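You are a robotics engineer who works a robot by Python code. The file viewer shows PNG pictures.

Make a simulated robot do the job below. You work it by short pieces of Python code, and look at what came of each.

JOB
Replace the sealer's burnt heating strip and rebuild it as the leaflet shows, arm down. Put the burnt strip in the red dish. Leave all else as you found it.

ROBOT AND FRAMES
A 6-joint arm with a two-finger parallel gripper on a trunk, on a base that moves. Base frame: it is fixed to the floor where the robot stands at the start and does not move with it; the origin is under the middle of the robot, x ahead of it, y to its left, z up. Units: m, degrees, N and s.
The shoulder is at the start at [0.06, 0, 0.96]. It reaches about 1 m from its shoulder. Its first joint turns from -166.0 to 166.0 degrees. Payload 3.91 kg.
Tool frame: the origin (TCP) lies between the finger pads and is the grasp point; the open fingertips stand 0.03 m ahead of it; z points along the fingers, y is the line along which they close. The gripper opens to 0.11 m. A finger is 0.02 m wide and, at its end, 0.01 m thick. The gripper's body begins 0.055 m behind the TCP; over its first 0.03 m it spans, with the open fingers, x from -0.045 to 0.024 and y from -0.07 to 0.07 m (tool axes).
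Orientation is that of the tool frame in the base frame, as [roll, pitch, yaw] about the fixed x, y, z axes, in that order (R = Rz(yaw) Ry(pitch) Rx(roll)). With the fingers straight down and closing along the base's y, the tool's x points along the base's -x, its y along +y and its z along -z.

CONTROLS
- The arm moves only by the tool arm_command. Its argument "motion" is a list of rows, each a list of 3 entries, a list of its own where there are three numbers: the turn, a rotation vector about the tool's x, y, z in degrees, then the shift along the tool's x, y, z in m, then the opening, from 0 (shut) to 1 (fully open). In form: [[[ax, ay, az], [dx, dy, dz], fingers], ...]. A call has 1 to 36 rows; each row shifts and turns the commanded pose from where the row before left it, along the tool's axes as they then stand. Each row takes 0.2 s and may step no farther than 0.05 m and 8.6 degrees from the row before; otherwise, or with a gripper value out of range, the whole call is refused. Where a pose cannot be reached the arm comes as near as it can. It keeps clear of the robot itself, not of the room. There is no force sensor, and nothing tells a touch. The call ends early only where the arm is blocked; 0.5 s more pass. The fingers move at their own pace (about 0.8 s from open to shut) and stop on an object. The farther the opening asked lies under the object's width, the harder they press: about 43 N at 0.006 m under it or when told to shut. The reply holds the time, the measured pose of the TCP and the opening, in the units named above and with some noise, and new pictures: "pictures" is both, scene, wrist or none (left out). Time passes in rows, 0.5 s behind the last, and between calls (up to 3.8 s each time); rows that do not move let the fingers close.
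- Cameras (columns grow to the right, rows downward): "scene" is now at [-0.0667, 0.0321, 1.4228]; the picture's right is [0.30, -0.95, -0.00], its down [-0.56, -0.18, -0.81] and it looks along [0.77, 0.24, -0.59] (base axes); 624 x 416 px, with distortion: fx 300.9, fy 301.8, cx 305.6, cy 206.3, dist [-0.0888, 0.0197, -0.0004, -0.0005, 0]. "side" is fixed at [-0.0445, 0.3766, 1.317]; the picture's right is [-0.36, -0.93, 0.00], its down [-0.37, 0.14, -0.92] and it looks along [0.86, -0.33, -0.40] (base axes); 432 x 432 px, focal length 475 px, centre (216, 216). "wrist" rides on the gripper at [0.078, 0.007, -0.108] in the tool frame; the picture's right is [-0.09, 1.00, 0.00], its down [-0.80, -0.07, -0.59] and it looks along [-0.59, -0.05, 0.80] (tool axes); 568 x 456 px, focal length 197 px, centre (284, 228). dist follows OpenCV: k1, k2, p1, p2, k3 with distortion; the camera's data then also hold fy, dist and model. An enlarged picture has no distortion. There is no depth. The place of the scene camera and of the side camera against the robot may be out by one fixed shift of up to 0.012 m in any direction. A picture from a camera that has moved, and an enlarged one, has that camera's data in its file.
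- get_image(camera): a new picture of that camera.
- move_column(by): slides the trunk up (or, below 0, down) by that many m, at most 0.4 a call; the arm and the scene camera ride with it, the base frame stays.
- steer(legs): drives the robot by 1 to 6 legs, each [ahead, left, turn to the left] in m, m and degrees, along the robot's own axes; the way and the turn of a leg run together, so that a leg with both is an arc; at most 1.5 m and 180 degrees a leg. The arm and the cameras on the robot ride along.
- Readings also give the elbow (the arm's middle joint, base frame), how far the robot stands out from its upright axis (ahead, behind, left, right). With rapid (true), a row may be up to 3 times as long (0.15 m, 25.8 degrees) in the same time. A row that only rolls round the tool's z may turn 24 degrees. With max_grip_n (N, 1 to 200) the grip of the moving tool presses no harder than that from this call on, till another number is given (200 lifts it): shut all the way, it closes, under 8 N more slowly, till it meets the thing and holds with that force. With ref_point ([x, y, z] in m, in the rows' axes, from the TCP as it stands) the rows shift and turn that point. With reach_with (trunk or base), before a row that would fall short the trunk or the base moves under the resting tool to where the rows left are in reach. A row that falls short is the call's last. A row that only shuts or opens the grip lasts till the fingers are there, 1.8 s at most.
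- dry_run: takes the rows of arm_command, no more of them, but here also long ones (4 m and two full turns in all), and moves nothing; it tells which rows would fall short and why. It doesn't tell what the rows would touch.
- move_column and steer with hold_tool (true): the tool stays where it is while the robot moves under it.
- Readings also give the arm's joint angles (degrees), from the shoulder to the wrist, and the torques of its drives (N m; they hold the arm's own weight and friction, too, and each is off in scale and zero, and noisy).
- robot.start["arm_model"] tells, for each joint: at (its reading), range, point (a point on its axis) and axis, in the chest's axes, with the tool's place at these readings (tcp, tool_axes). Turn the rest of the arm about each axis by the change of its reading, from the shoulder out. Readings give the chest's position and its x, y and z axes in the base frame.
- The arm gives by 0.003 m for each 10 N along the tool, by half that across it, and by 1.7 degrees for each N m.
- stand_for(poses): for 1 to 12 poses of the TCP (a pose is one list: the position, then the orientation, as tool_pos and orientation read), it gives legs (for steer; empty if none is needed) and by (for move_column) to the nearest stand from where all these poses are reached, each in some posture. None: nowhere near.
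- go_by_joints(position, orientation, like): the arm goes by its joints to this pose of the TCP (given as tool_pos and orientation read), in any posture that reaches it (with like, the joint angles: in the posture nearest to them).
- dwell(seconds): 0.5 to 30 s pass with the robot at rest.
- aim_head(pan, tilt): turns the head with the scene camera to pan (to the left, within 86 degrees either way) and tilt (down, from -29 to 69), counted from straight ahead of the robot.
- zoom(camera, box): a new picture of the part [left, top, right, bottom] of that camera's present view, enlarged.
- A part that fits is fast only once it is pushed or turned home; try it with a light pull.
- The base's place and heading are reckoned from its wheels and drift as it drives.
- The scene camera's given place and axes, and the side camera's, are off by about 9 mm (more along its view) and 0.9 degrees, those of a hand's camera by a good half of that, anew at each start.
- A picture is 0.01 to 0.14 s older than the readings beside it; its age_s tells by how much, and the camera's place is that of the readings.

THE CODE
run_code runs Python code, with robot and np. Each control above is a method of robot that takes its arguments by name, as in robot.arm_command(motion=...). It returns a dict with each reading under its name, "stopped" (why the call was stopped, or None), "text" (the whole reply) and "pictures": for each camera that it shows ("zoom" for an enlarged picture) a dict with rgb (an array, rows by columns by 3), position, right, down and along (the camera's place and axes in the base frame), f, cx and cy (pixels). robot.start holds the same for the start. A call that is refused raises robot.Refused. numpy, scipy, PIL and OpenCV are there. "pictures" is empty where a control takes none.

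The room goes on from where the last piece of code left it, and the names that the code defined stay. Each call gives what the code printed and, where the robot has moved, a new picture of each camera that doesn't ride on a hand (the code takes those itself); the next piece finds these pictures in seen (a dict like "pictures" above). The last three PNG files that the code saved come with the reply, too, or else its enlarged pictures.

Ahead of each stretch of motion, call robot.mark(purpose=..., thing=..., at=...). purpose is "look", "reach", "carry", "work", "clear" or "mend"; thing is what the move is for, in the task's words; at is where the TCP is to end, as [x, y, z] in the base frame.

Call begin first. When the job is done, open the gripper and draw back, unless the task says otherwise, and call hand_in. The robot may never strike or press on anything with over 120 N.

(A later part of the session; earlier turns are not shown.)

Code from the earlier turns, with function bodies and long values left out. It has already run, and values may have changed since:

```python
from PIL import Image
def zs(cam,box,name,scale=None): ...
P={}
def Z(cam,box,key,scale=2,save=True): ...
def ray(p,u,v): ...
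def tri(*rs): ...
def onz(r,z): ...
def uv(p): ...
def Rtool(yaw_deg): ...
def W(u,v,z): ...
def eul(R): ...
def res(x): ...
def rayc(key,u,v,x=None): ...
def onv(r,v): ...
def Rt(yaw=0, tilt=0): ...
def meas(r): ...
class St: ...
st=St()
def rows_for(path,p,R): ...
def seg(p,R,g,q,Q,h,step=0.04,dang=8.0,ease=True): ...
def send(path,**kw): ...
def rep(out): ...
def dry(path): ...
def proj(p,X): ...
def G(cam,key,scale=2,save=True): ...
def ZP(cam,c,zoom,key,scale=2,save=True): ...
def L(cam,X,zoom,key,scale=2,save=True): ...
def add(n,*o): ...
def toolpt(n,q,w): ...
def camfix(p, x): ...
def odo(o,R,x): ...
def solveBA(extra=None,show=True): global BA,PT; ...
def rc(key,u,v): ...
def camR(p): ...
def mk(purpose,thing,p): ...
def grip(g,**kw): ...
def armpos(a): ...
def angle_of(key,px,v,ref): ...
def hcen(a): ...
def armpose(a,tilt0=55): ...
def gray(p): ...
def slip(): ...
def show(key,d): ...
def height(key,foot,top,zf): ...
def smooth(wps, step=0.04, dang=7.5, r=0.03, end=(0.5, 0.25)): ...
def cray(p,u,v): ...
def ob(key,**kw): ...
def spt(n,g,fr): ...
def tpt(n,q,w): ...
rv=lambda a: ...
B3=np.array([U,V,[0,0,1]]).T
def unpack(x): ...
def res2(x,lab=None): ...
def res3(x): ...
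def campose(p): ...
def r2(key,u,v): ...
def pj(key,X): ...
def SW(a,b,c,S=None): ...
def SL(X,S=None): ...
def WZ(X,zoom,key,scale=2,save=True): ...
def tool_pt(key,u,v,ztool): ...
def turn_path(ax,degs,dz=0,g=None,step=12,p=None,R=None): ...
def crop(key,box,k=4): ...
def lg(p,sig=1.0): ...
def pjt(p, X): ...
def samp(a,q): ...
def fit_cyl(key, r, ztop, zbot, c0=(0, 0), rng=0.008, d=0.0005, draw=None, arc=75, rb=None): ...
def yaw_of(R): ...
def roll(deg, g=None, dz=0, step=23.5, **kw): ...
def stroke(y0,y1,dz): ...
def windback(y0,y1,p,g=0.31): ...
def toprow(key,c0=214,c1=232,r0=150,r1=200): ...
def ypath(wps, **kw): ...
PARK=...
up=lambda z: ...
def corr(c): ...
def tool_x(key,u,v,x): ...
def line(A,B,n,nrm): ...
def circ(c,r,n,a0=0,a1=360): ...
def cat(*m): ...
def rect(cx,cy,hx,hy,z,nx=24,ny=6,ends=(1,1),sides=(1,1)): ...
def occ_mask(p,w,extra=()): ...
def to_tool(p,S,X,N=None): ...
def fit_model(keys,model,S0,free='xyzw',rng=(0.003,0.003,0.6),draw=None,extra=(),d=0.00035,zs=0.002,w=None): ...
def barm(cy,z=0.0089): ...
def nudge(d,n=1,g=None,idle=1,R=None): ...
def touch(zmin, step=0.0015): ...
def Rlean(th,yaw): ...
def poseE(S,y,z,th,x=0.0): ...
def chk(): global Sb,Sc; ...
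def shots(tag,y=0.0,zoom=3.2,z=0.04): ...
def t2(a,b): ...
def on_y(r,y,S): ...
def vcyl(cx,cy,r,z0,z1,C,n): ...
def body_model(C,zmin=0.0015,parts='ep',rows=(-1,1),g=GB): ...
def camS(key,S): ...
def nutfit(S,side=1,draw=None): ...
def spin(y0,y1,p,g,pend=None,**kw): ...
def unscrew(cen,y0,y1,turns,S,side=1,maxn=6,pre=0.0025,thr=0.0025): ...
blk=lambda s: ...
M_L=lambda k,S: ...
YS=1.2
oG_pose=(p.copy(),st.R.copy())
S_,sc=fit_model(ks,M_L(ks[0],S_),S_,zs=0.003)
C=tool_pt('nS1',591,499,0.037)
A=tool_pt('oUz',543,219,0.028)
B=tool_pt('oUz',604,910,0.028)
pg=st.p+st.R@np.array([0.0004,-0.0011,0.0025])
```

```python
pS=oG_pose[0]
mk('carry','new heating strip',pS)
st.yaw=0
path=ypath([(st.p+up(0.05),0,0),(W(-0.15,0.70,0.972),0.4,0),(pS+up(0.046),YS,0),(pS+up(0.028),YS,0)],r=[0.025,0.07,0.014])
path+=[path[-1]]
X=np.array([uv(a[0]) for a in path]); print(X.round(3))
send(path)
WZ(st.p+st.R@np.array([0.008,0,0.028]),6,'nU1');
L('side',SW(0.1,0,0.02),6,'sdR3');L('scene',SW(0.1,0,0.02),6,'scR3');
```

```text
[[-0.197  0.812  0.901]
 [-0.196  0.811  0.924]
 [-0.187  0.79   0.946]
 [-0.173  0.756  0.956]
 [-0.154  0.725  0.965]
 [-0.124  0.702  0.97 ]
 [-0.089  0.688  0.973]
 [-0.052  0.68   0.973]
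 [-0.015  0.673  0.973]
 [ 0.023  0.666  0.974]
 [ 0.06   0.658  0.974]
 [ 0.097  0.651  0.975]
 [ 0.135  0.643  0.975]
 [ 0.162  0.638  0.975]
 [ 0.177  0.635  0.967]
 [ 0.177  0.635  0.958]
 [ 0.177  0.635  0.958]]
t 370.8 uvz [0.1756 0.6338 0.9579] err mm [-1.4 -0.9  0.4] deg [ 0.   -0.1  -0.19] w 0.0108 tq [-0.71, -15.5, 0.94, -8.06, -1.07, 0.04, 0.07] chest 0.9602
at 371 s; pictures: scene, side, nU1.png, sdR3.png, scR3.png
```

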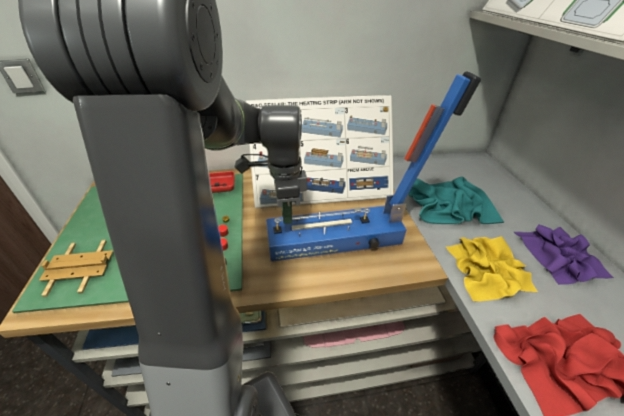

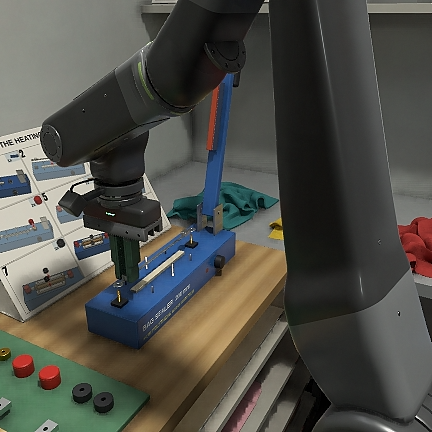

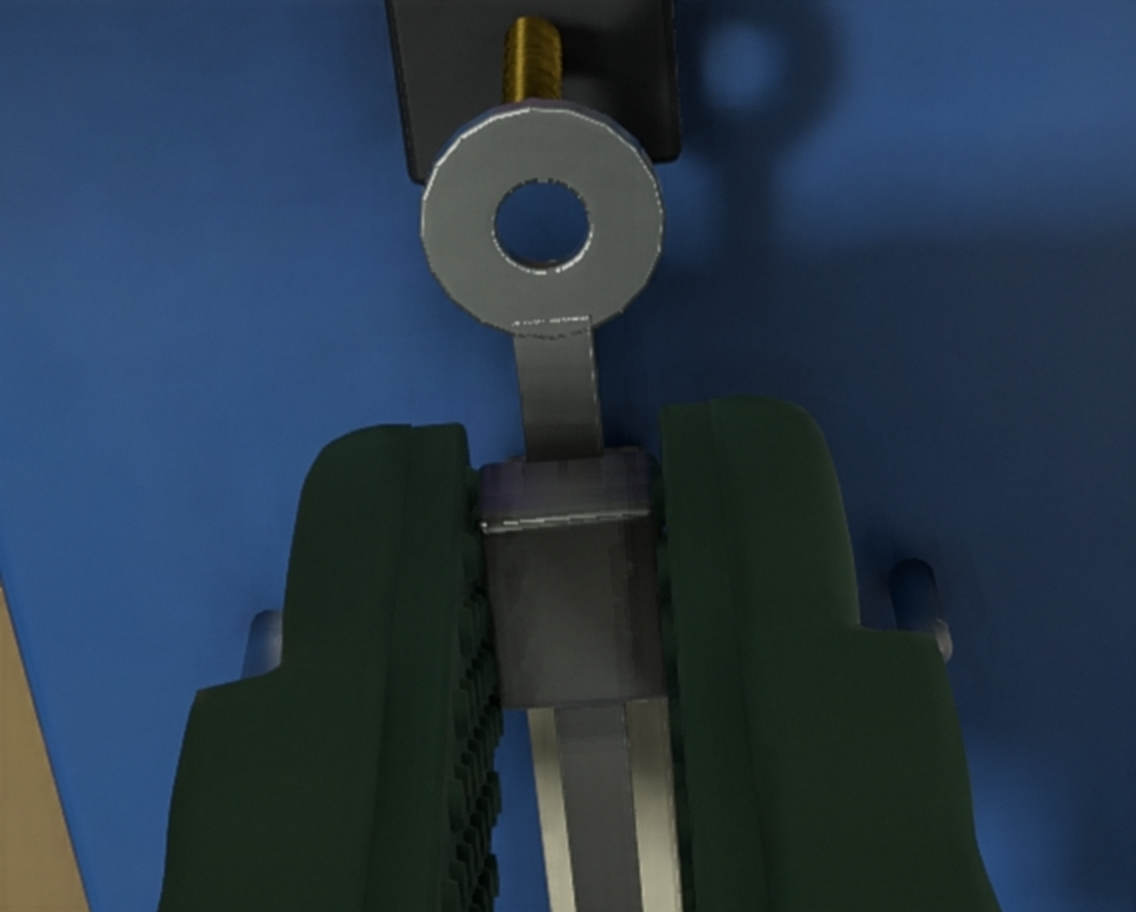

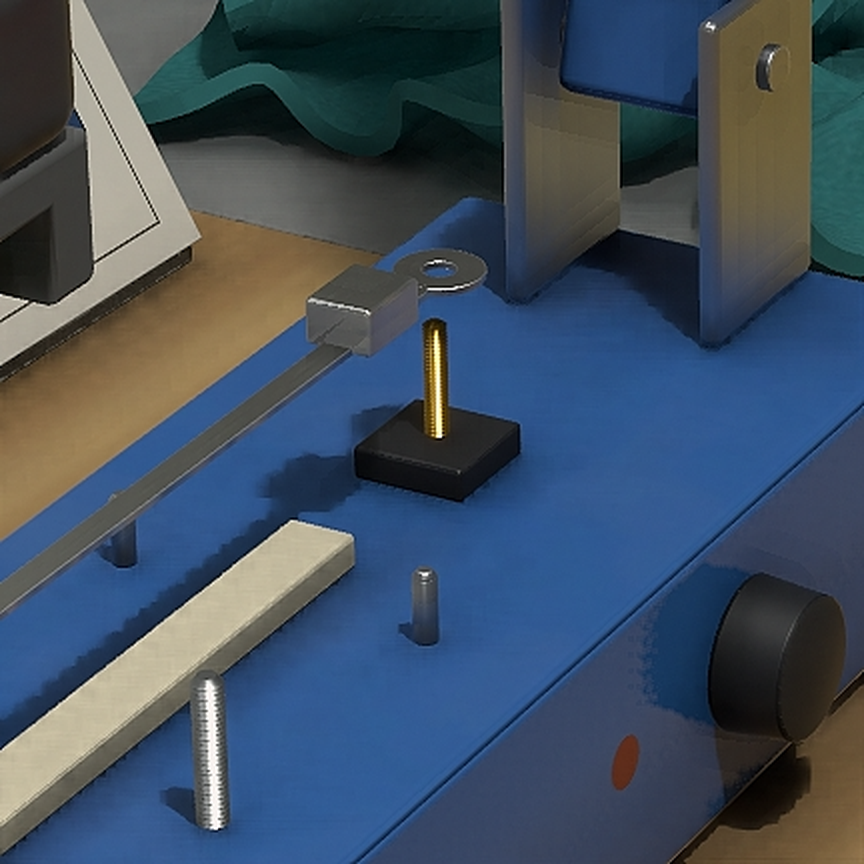

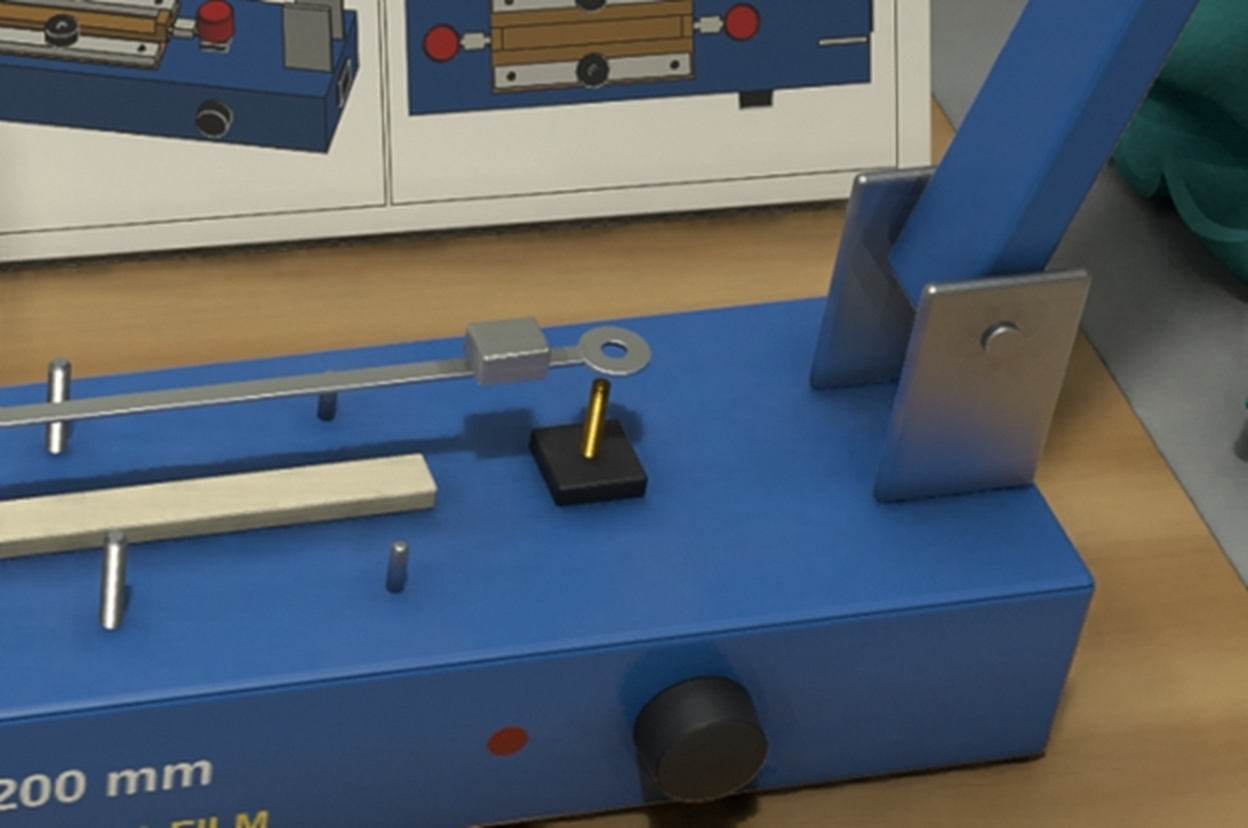

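```python
print('tip',t2(('sdR3',434,322),('scR3',601.5,382)))
print('base',t2(('sdR3',437,434),('scR3',590,455)))
print('new',t2(('sdR3',440,268),('scR3',615,350)))
print('old',t2(('sdR2',431,276),('scR2',607,353)))
L('side',SW(-0.1,0,0.02),6,'sdL3');L('scene',SW(-0.1,0,0.02),6,'scL3');
ks=shots('nU',0.0,3.0,0.045)
S_,sc=fit_model(ks,M_L(ks[0],S_),S_,zs=0.003); print(S_,sc,SL(st.p,S_))
```

```text
tip (array([0.1099, 0.0007, 0.0251]), [0.0001, 0.0001])
base (array([0.1101, 0.0007, 0.0051]), [0.0002, 0.0002])
new (array([0.1114, 0.0003, 0.0339]), [0.0001, 0.0001])
old (array([0.1101, 0.0011, 0.0328]), [0.0, 0.0])
[0.2609 0.6361 0.8972 1.2728] 0.3889501 [-0.084   0.0005  0.0603]
at 371 s; pictures: sdL3.png, scL3.png
```

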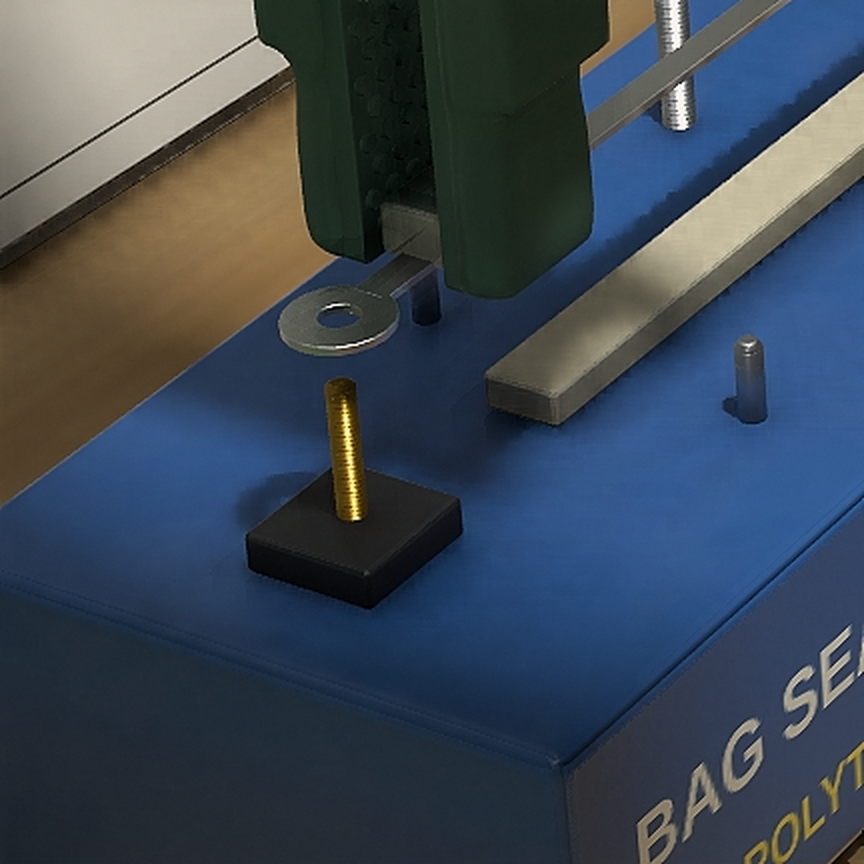

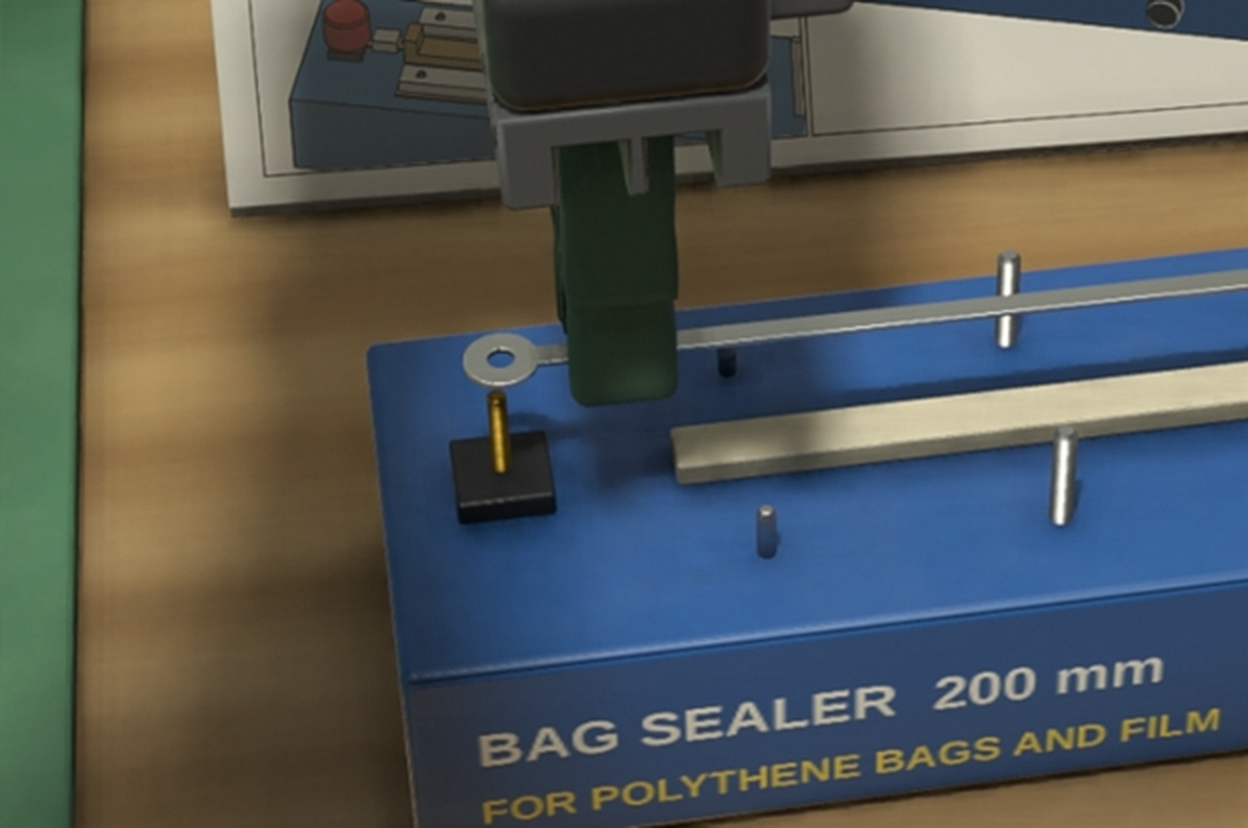

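```python
tL=t2(('sdL3',341,382),('scL3',497,394.5)); bL=t2(('sdL3',352,514),('scL3',501,468)); eL=t2(('sdL3',339,316),('scL3',501,358)); print(tL,bL,eL)
tR=t2(('sdR3',434,322),('scR3',601.5,382))[0]; eR=t2(('sdR3',440,268),('scR3',615,350))[0]
dL=eL[0]-tL[0]; dR=eR-tR; print(dL,dR)
RSE=B3@rv([0,0,np.radians(1.15)])
d=-np.array([(dL[0]+dR[0])/2,dL[1]*0.9+dR[1]*0.1,0.0055]); dy=-np.degrees((dR[1]-dL[1])/0.218); print(d,dy)
YS+=dy; p=st.p+RSE@d
send([((st.p+p)/2,Rt(YS),0),(p,Rt(YS),0),(p,Rt(YS),0)])
def four(t):
    L('side',SW(0.1,0,0.02),6,'sdR'+t,save=False);L('scene',SW(0.1,0,0.02),6,'scR'+t,save=False);L('side',SW(-0.1,0,0.02),6,'sdL'+t,save=False);L('scene',SW(-0.1,0,0.02),6,'scL'+t,save=False)
    cs={'sdL':(341,400),'scL':(497,400),'sdR':(434,340),'scR':(600,390)}; ims=[]
    for k,(x,y) in cs.items():
        im=Image.fromarray(P[k+t]['rgb']); im=im.resize((im.width*2,im.height*2),Image.LANCZOS); ims.append(np.array(im.crop((x-100,y-110,x+100,y+130)).resize((400,480),Image.LANCZOS)))
    Image.fromarray(np.hstack(ims)).save('four.png')
four('4'); WZ(st.p+st.R@np.array([0.008,0,0.028]),6,'nU2');
```

```text
(array([-0.1091, -0.0001,  0.0254]), [0.0, 0.0]) (array([-0.1094, -0.0001,  0.0057]), [0.0002, 0.0002]) (array([-0.1078,  0.0004,  0.0343]), [0.0001, 0.0001])
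[0.0013 0.0005 0.0089] [ 0.0015 -0.0004  0.0089]
[-0.0014 -0.0004 -0.0055] 0.24243886612319668
t 371.5 uvz [0.172  0.6337 0.9508] err mm [-3.5 -0.6 -1.2] deg [-0.1  -0.    0.07] w 0.0108 tq [-0.46, -16.01, 0.98, -7.62, -1.03, -0.06, 0.05] chest 0.9602
at 372 s; pictures: scene, side, four.png, nU2.png
```

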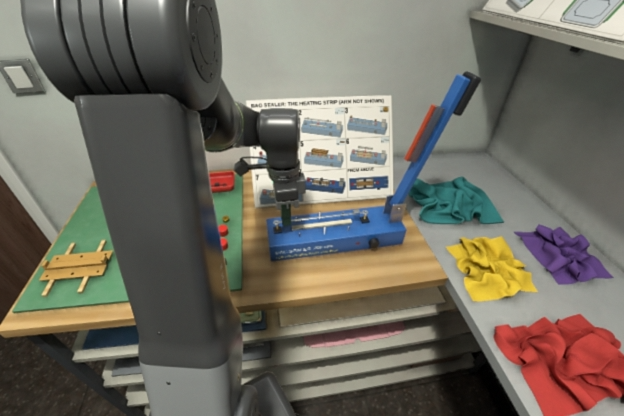

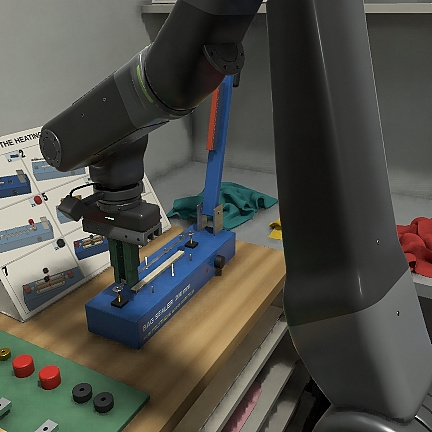

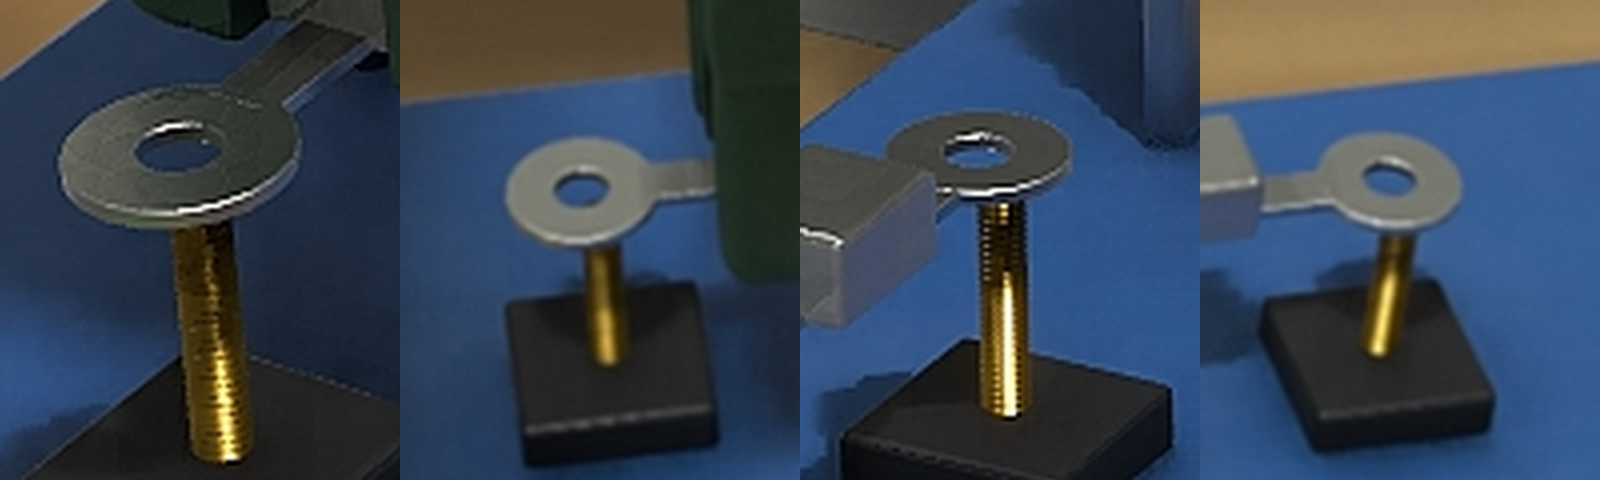

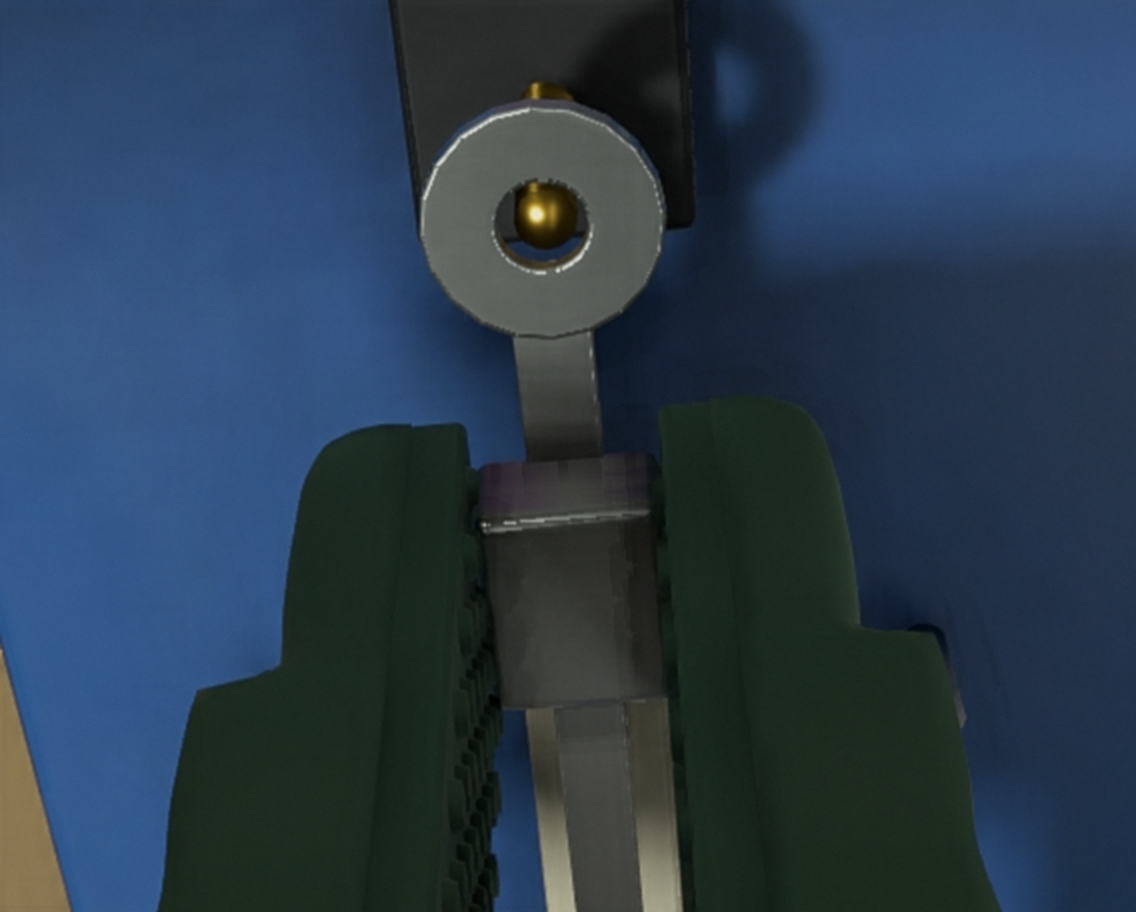

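```python
def eyes(t,pts):
    cs=[('sdL',341,400),('scL',497,400),('sdR',434,340),('scR',600,390)]
    q=[(k+t,x-100+(p[0]-400*i)/2-0.25,y-110+p[1]/2-0.25) for i,((k,x,y),p) in enumerate(zip(cs,pts))]
    a=t2(q[0],q[1]); b=t2(q[2],q[3]); print('L',np.round((a[0]-tL[0])*1000,2),a[1],'R',np.round((b[0]-tR)*1000,2),b[1]); return a[0]-tL[0],b[0]-tR
dL,dR=eyes('4',[(181,147),(582,187),(980,149),(1390,178)])
```

```text
L [-1.67 -0.26  3.66] [0.0001, 0.0001] R [-1.78  0.61  3.57] [0.0001, 0.0001]
at 372 s; pictures: none, as the robot has not moved
```

```python
YS-=0.18; p=st.p+RSE@np.array([0.0015,0.0002,-0.0017])
send([(p,Rt(YS),0),(p,Rt(YS),0)])
four('5'); WZ(st.p+st.R@np.array([0.008,0,0.028]),6,'nU3');
```

```text
t 372.1 uvz [0.1738 0.6336 0.95  ] err mm [-3.2 -0.9 -0.3] deg [-0.2  -0.   -0.25] w 0.0108 tq [-0.3, -15.69, 0.98, -7.96, -1.02, -0.04, 0.01] chest 0.9602
at 372 s; pictures: scene, side, four.png, nU3.png
```

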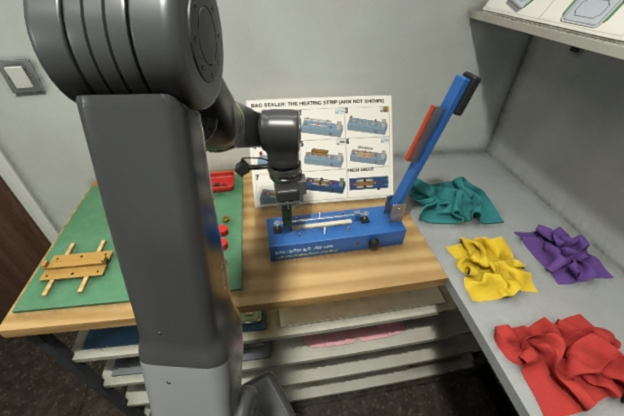

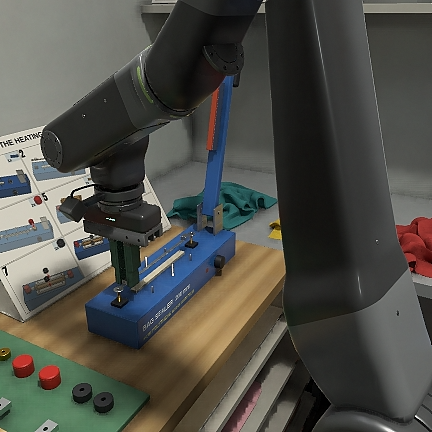

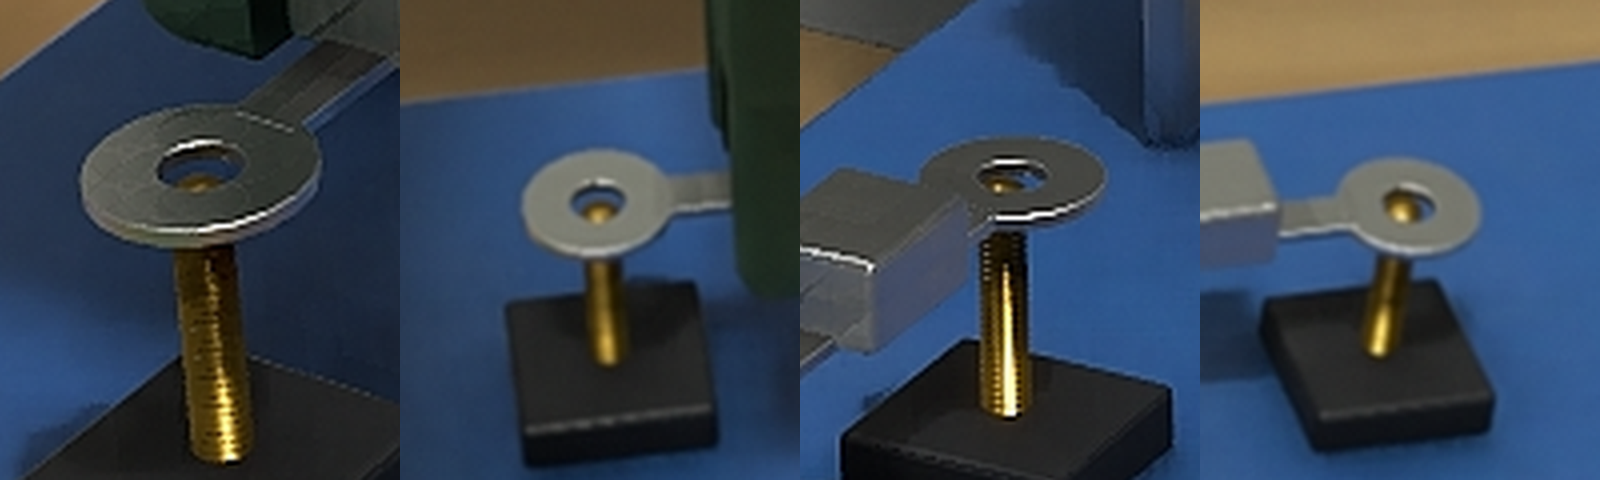

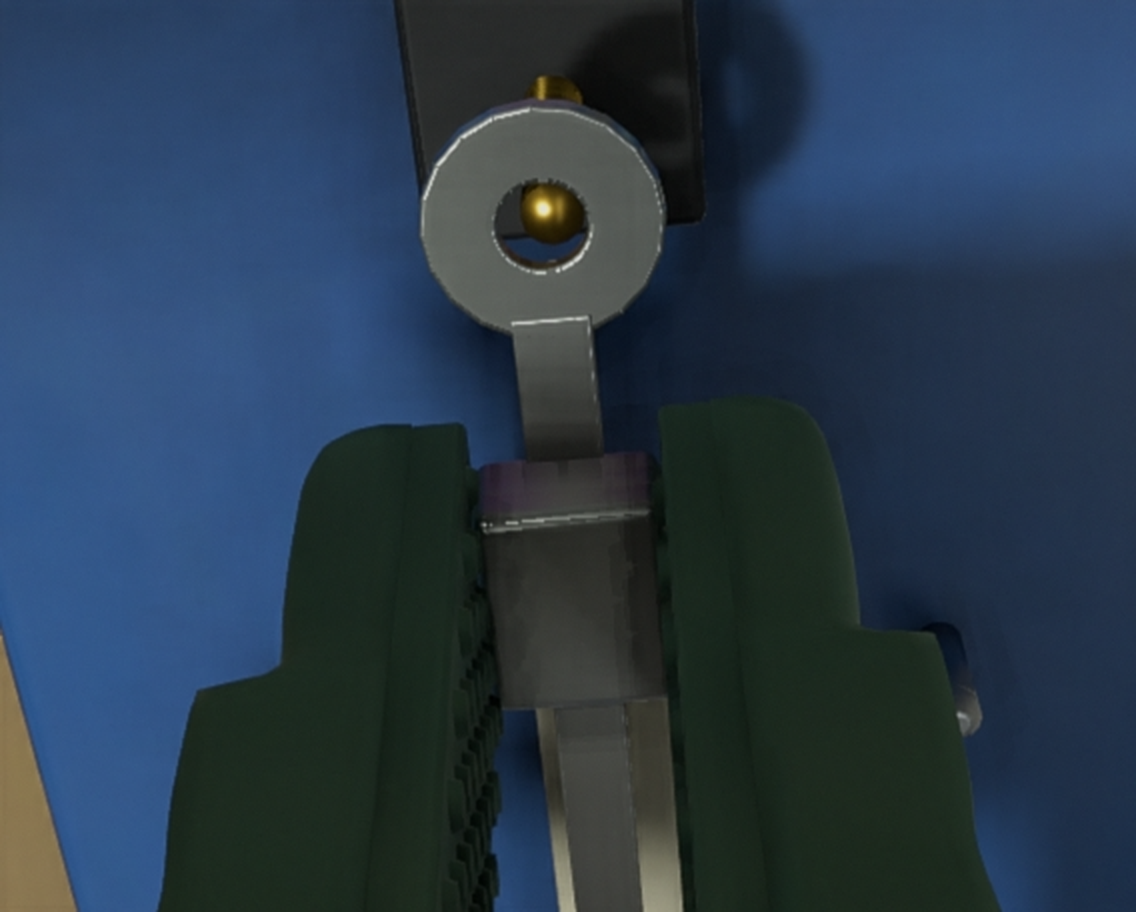

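```python
dL,dR=eyes('5',[(201,163),(599,199),(1014,176),(1410,204)])
YS+=0.06
p=st.p+RSE@np.array([-0.0001,0.0005,0])
send([(p+up(z),Rt(YS),0) for z in (-0.0008,-0.002,-0.0035,-0.0055,-0.0075)])
four('6'); WZ(st.p+st.R@np.array([0.008,0,0.028]),6,'nU4');
```

```text
L [-0.09 -0.3   1.71] [0.0, 0.0] R [ 0.21 -1.1   0.93] [0.0001, 0.0001]
t 373.4 uvz [0.1745 0.6349 0.942 ] err mm [-2.4 -0.1 -0.8] deg [-0.2  -0.   -0.31] w 0.0108 tq [-0.28, -16.35, 1.02, -7.54, -0.97, -0.03, 0.02] chest 0.9602
at 373 s; pictures: scene, side, four.png, nU4.png
```

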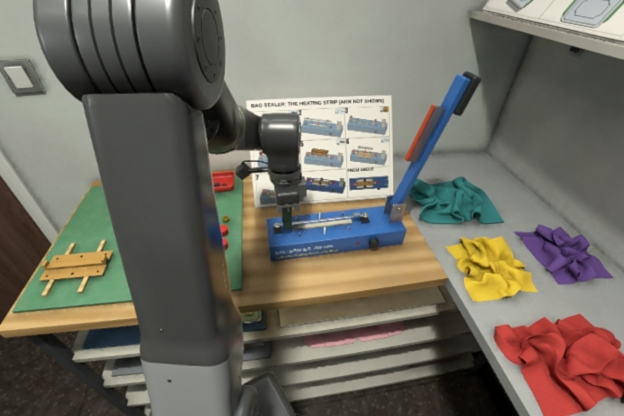

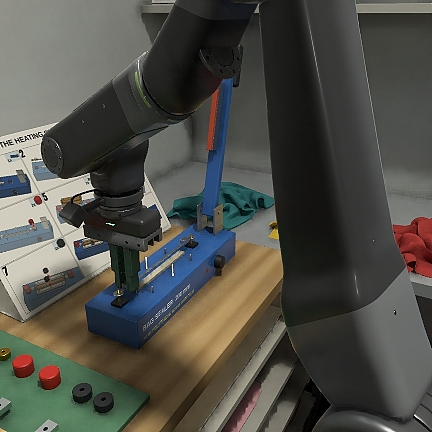

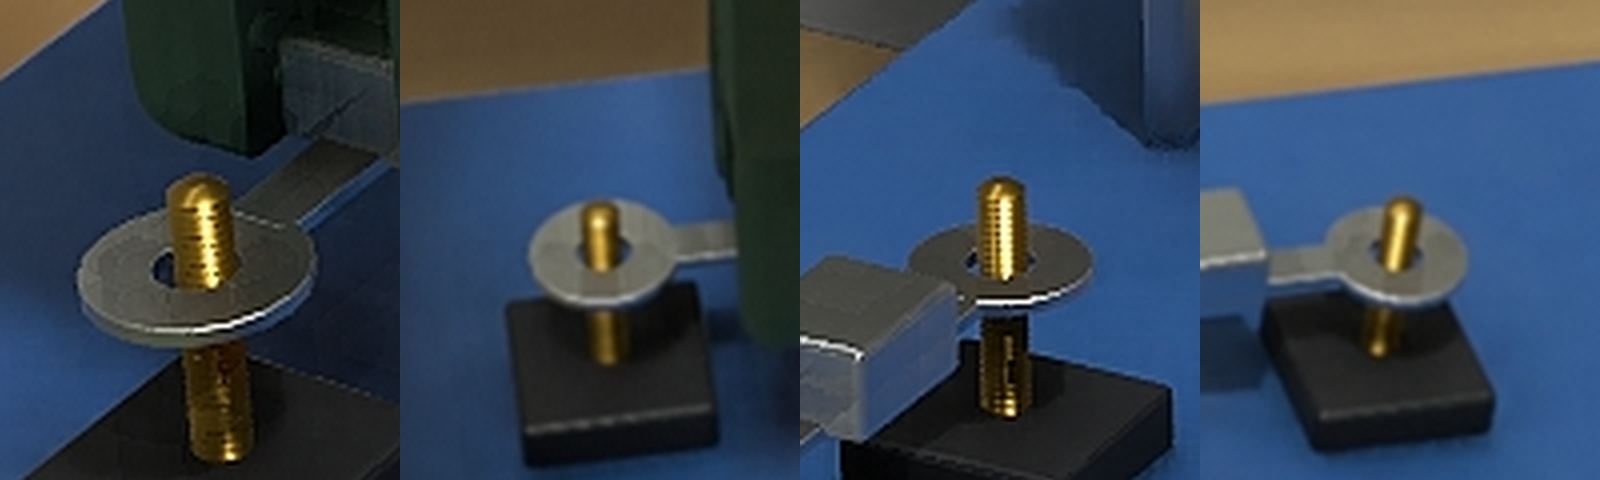

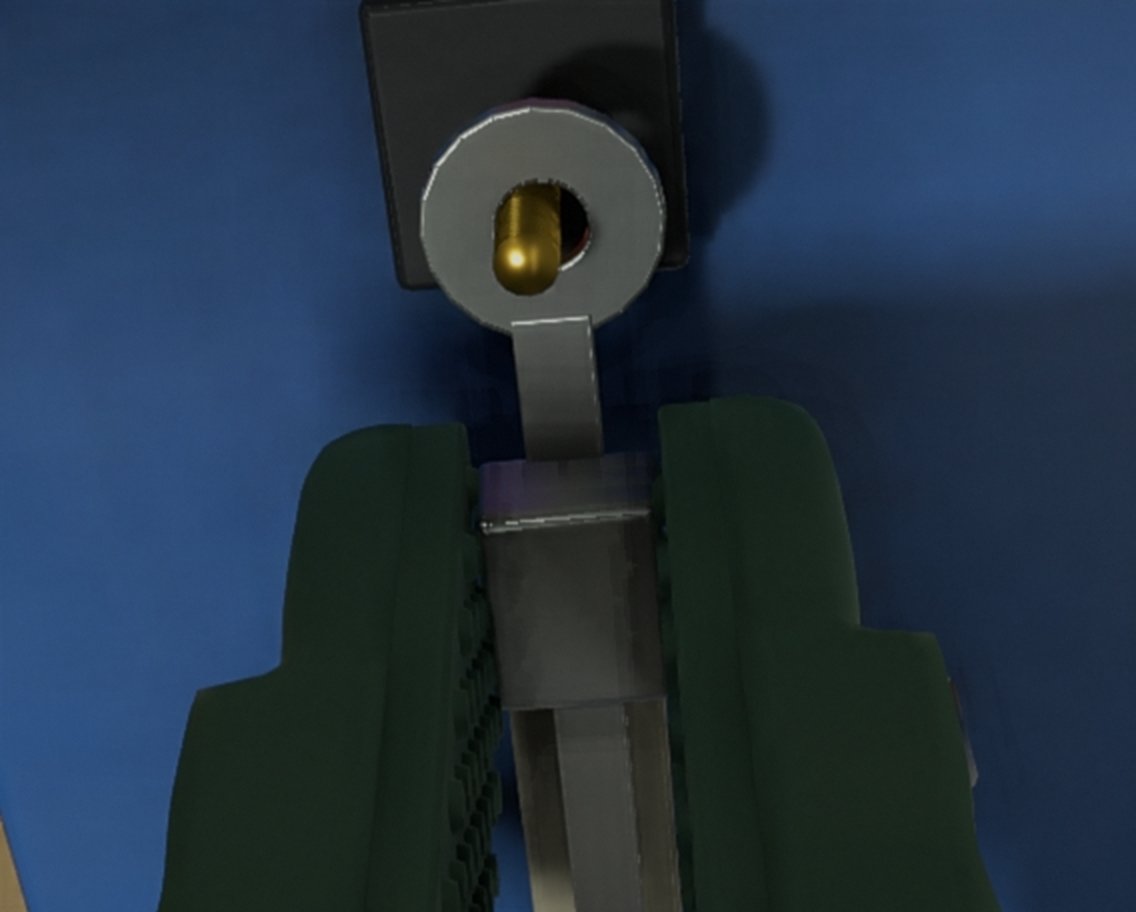

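```python
p=st.p+RSE@np.array([-0.0002,-0.0005,0])
send([(p+up(z),Rt(YS),0) for z in (-0.003,-0.007,-0.0105,-0.0125,-0.0132,-0.0132)])
print(uv(st.p),uv(oG_pose[0]))
WZ(st.p+st.R@np.array([0.008,0,0.028]),6,'nU5');L('side',SW(0.1,0,0.02),6,'sdR7');L('side',SW(-0.1,0,0.02),6,'sdL7');
```

```text
t 374.7 uvz [0.1744 0.6349 0.9301] err mm [-2.3  0.4  0.5] deg [-0.2  -0.1  -0.31] w 0.0108 tq [-0.38, -15.2, 0.92, -7.24, -0.47, 0.05, -0.04] chest 0.9602
[0.1767 0.6345 0.9296] [0.1769 0.6347 0.9295]
at 375 s; pictures: scene, side, nU5.png, sdR7.png, sdL7.png
```

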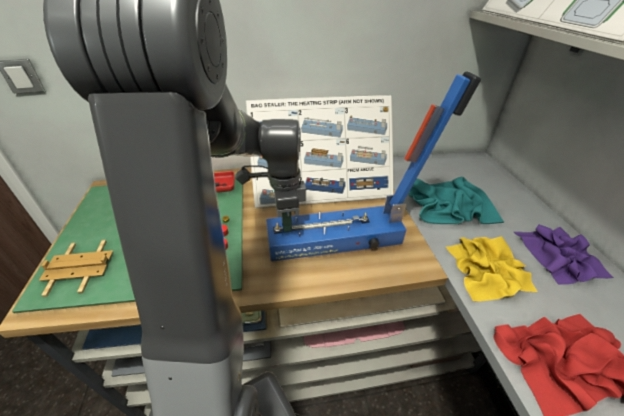

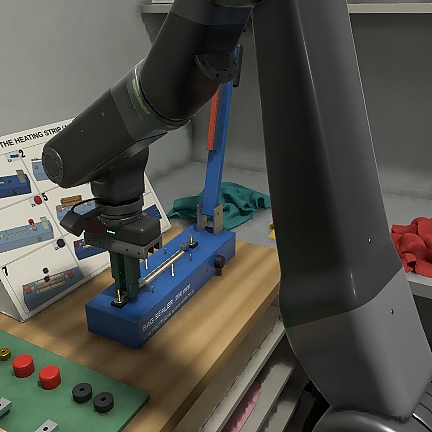

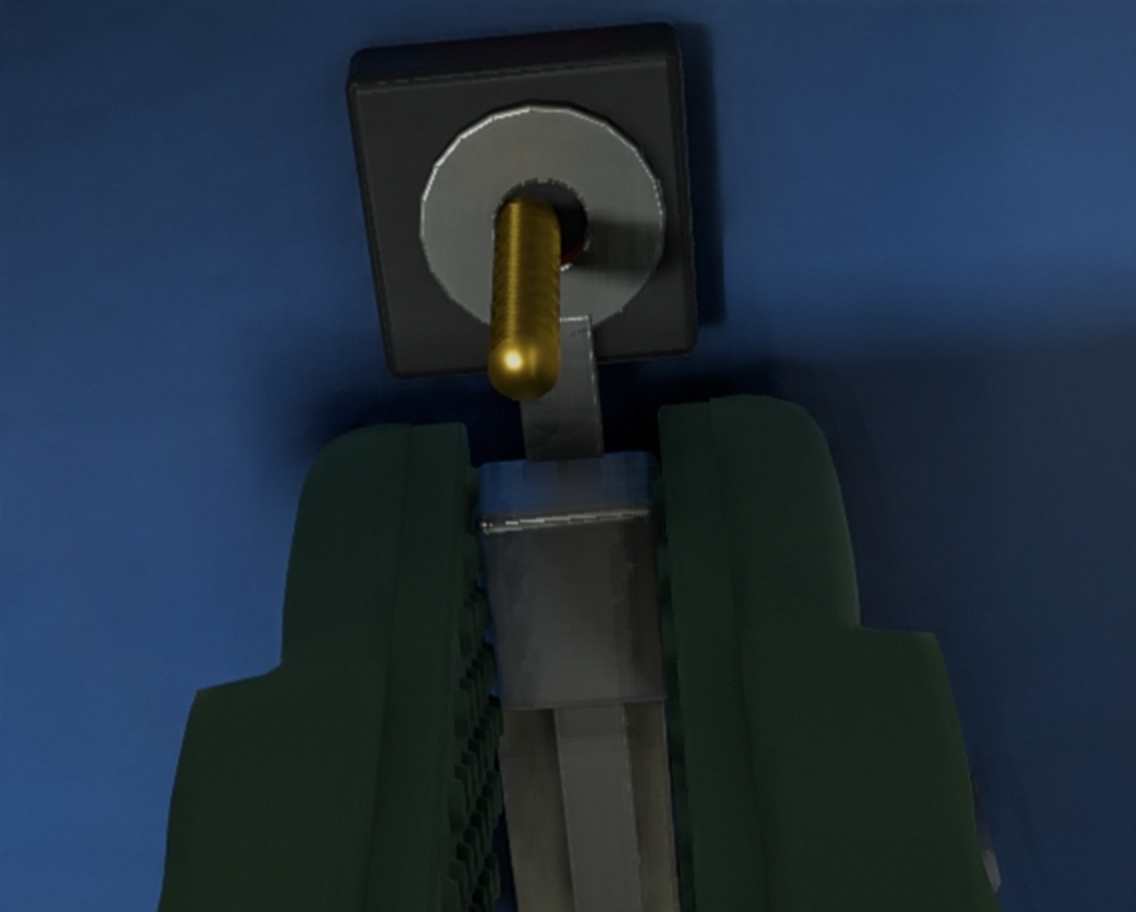

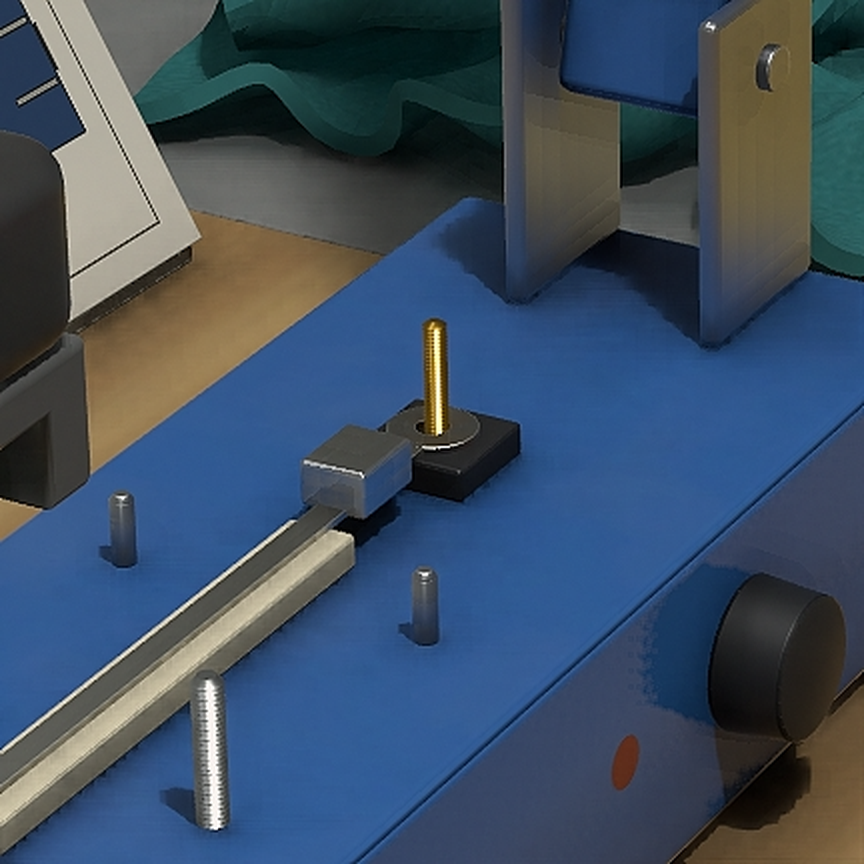

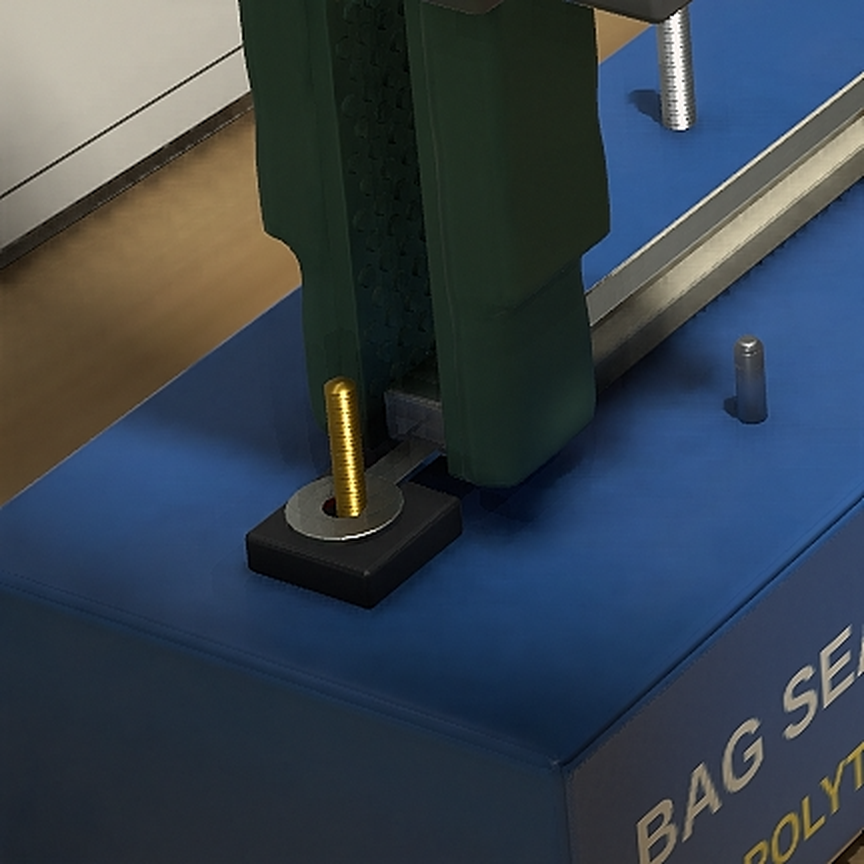

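```python
p=st.p+RSE@np.array([0.0001,-0.0008,0.0003])
mk('clear','new heating strip',p+up(0.04))
send([(p,Rt(YS),0),(p,Rt(YS),0),(p,Rt(YS),0.24)])
WZ(st.p+st.R@np.array([0.008,0,0.028]),6,'nU6');
pg=PARK['nL']+up(0.885)
mk('reach','left brass nut',pg)
st.yaw=YS
path=ypath([(p+up(0.042),YS+2,0.24),(PARK['nL']+up(0.945)+W(0.02,-0.01,0),108,0.27),(PARK['nL']+up(0.915),120,0.27),(PARK['nL']+up(0.897),120,0.27)],r=[0.012,0.02,0.008])
path+=[path[-1]]
print(len(path)); send(path)
WZ(st.p+st.R@np.array([0,0,0.036]),6,'gL1');
L('scene',SW(0,0,0.01),4.5,'scS2');
```

```text
t 376.0 uvz [0.1736 0.6341 0.9296] err mm [-3.3  0.4 -0.3] deg [-0.2  -0.1  -0.31] w 0.0258 tq [-0.74, -16.67, 0.96, -7.23, -1.01, 0.04, 0.06] chest 0.9602
21
t 380.5 uvz [-0.0335  0.7382  0.895 ] err mm [-3.5  0.2 -2. ] deg [-0.02 -0.36 -0.09] w 0.0288 tq [-0.67, -21.5, 1.01, -7.33, -0.98, -0.09, 0.08] chest 0.9594
at 380 s; pictures: scene, side, nU6.png, gL1.png, scS2.png
```

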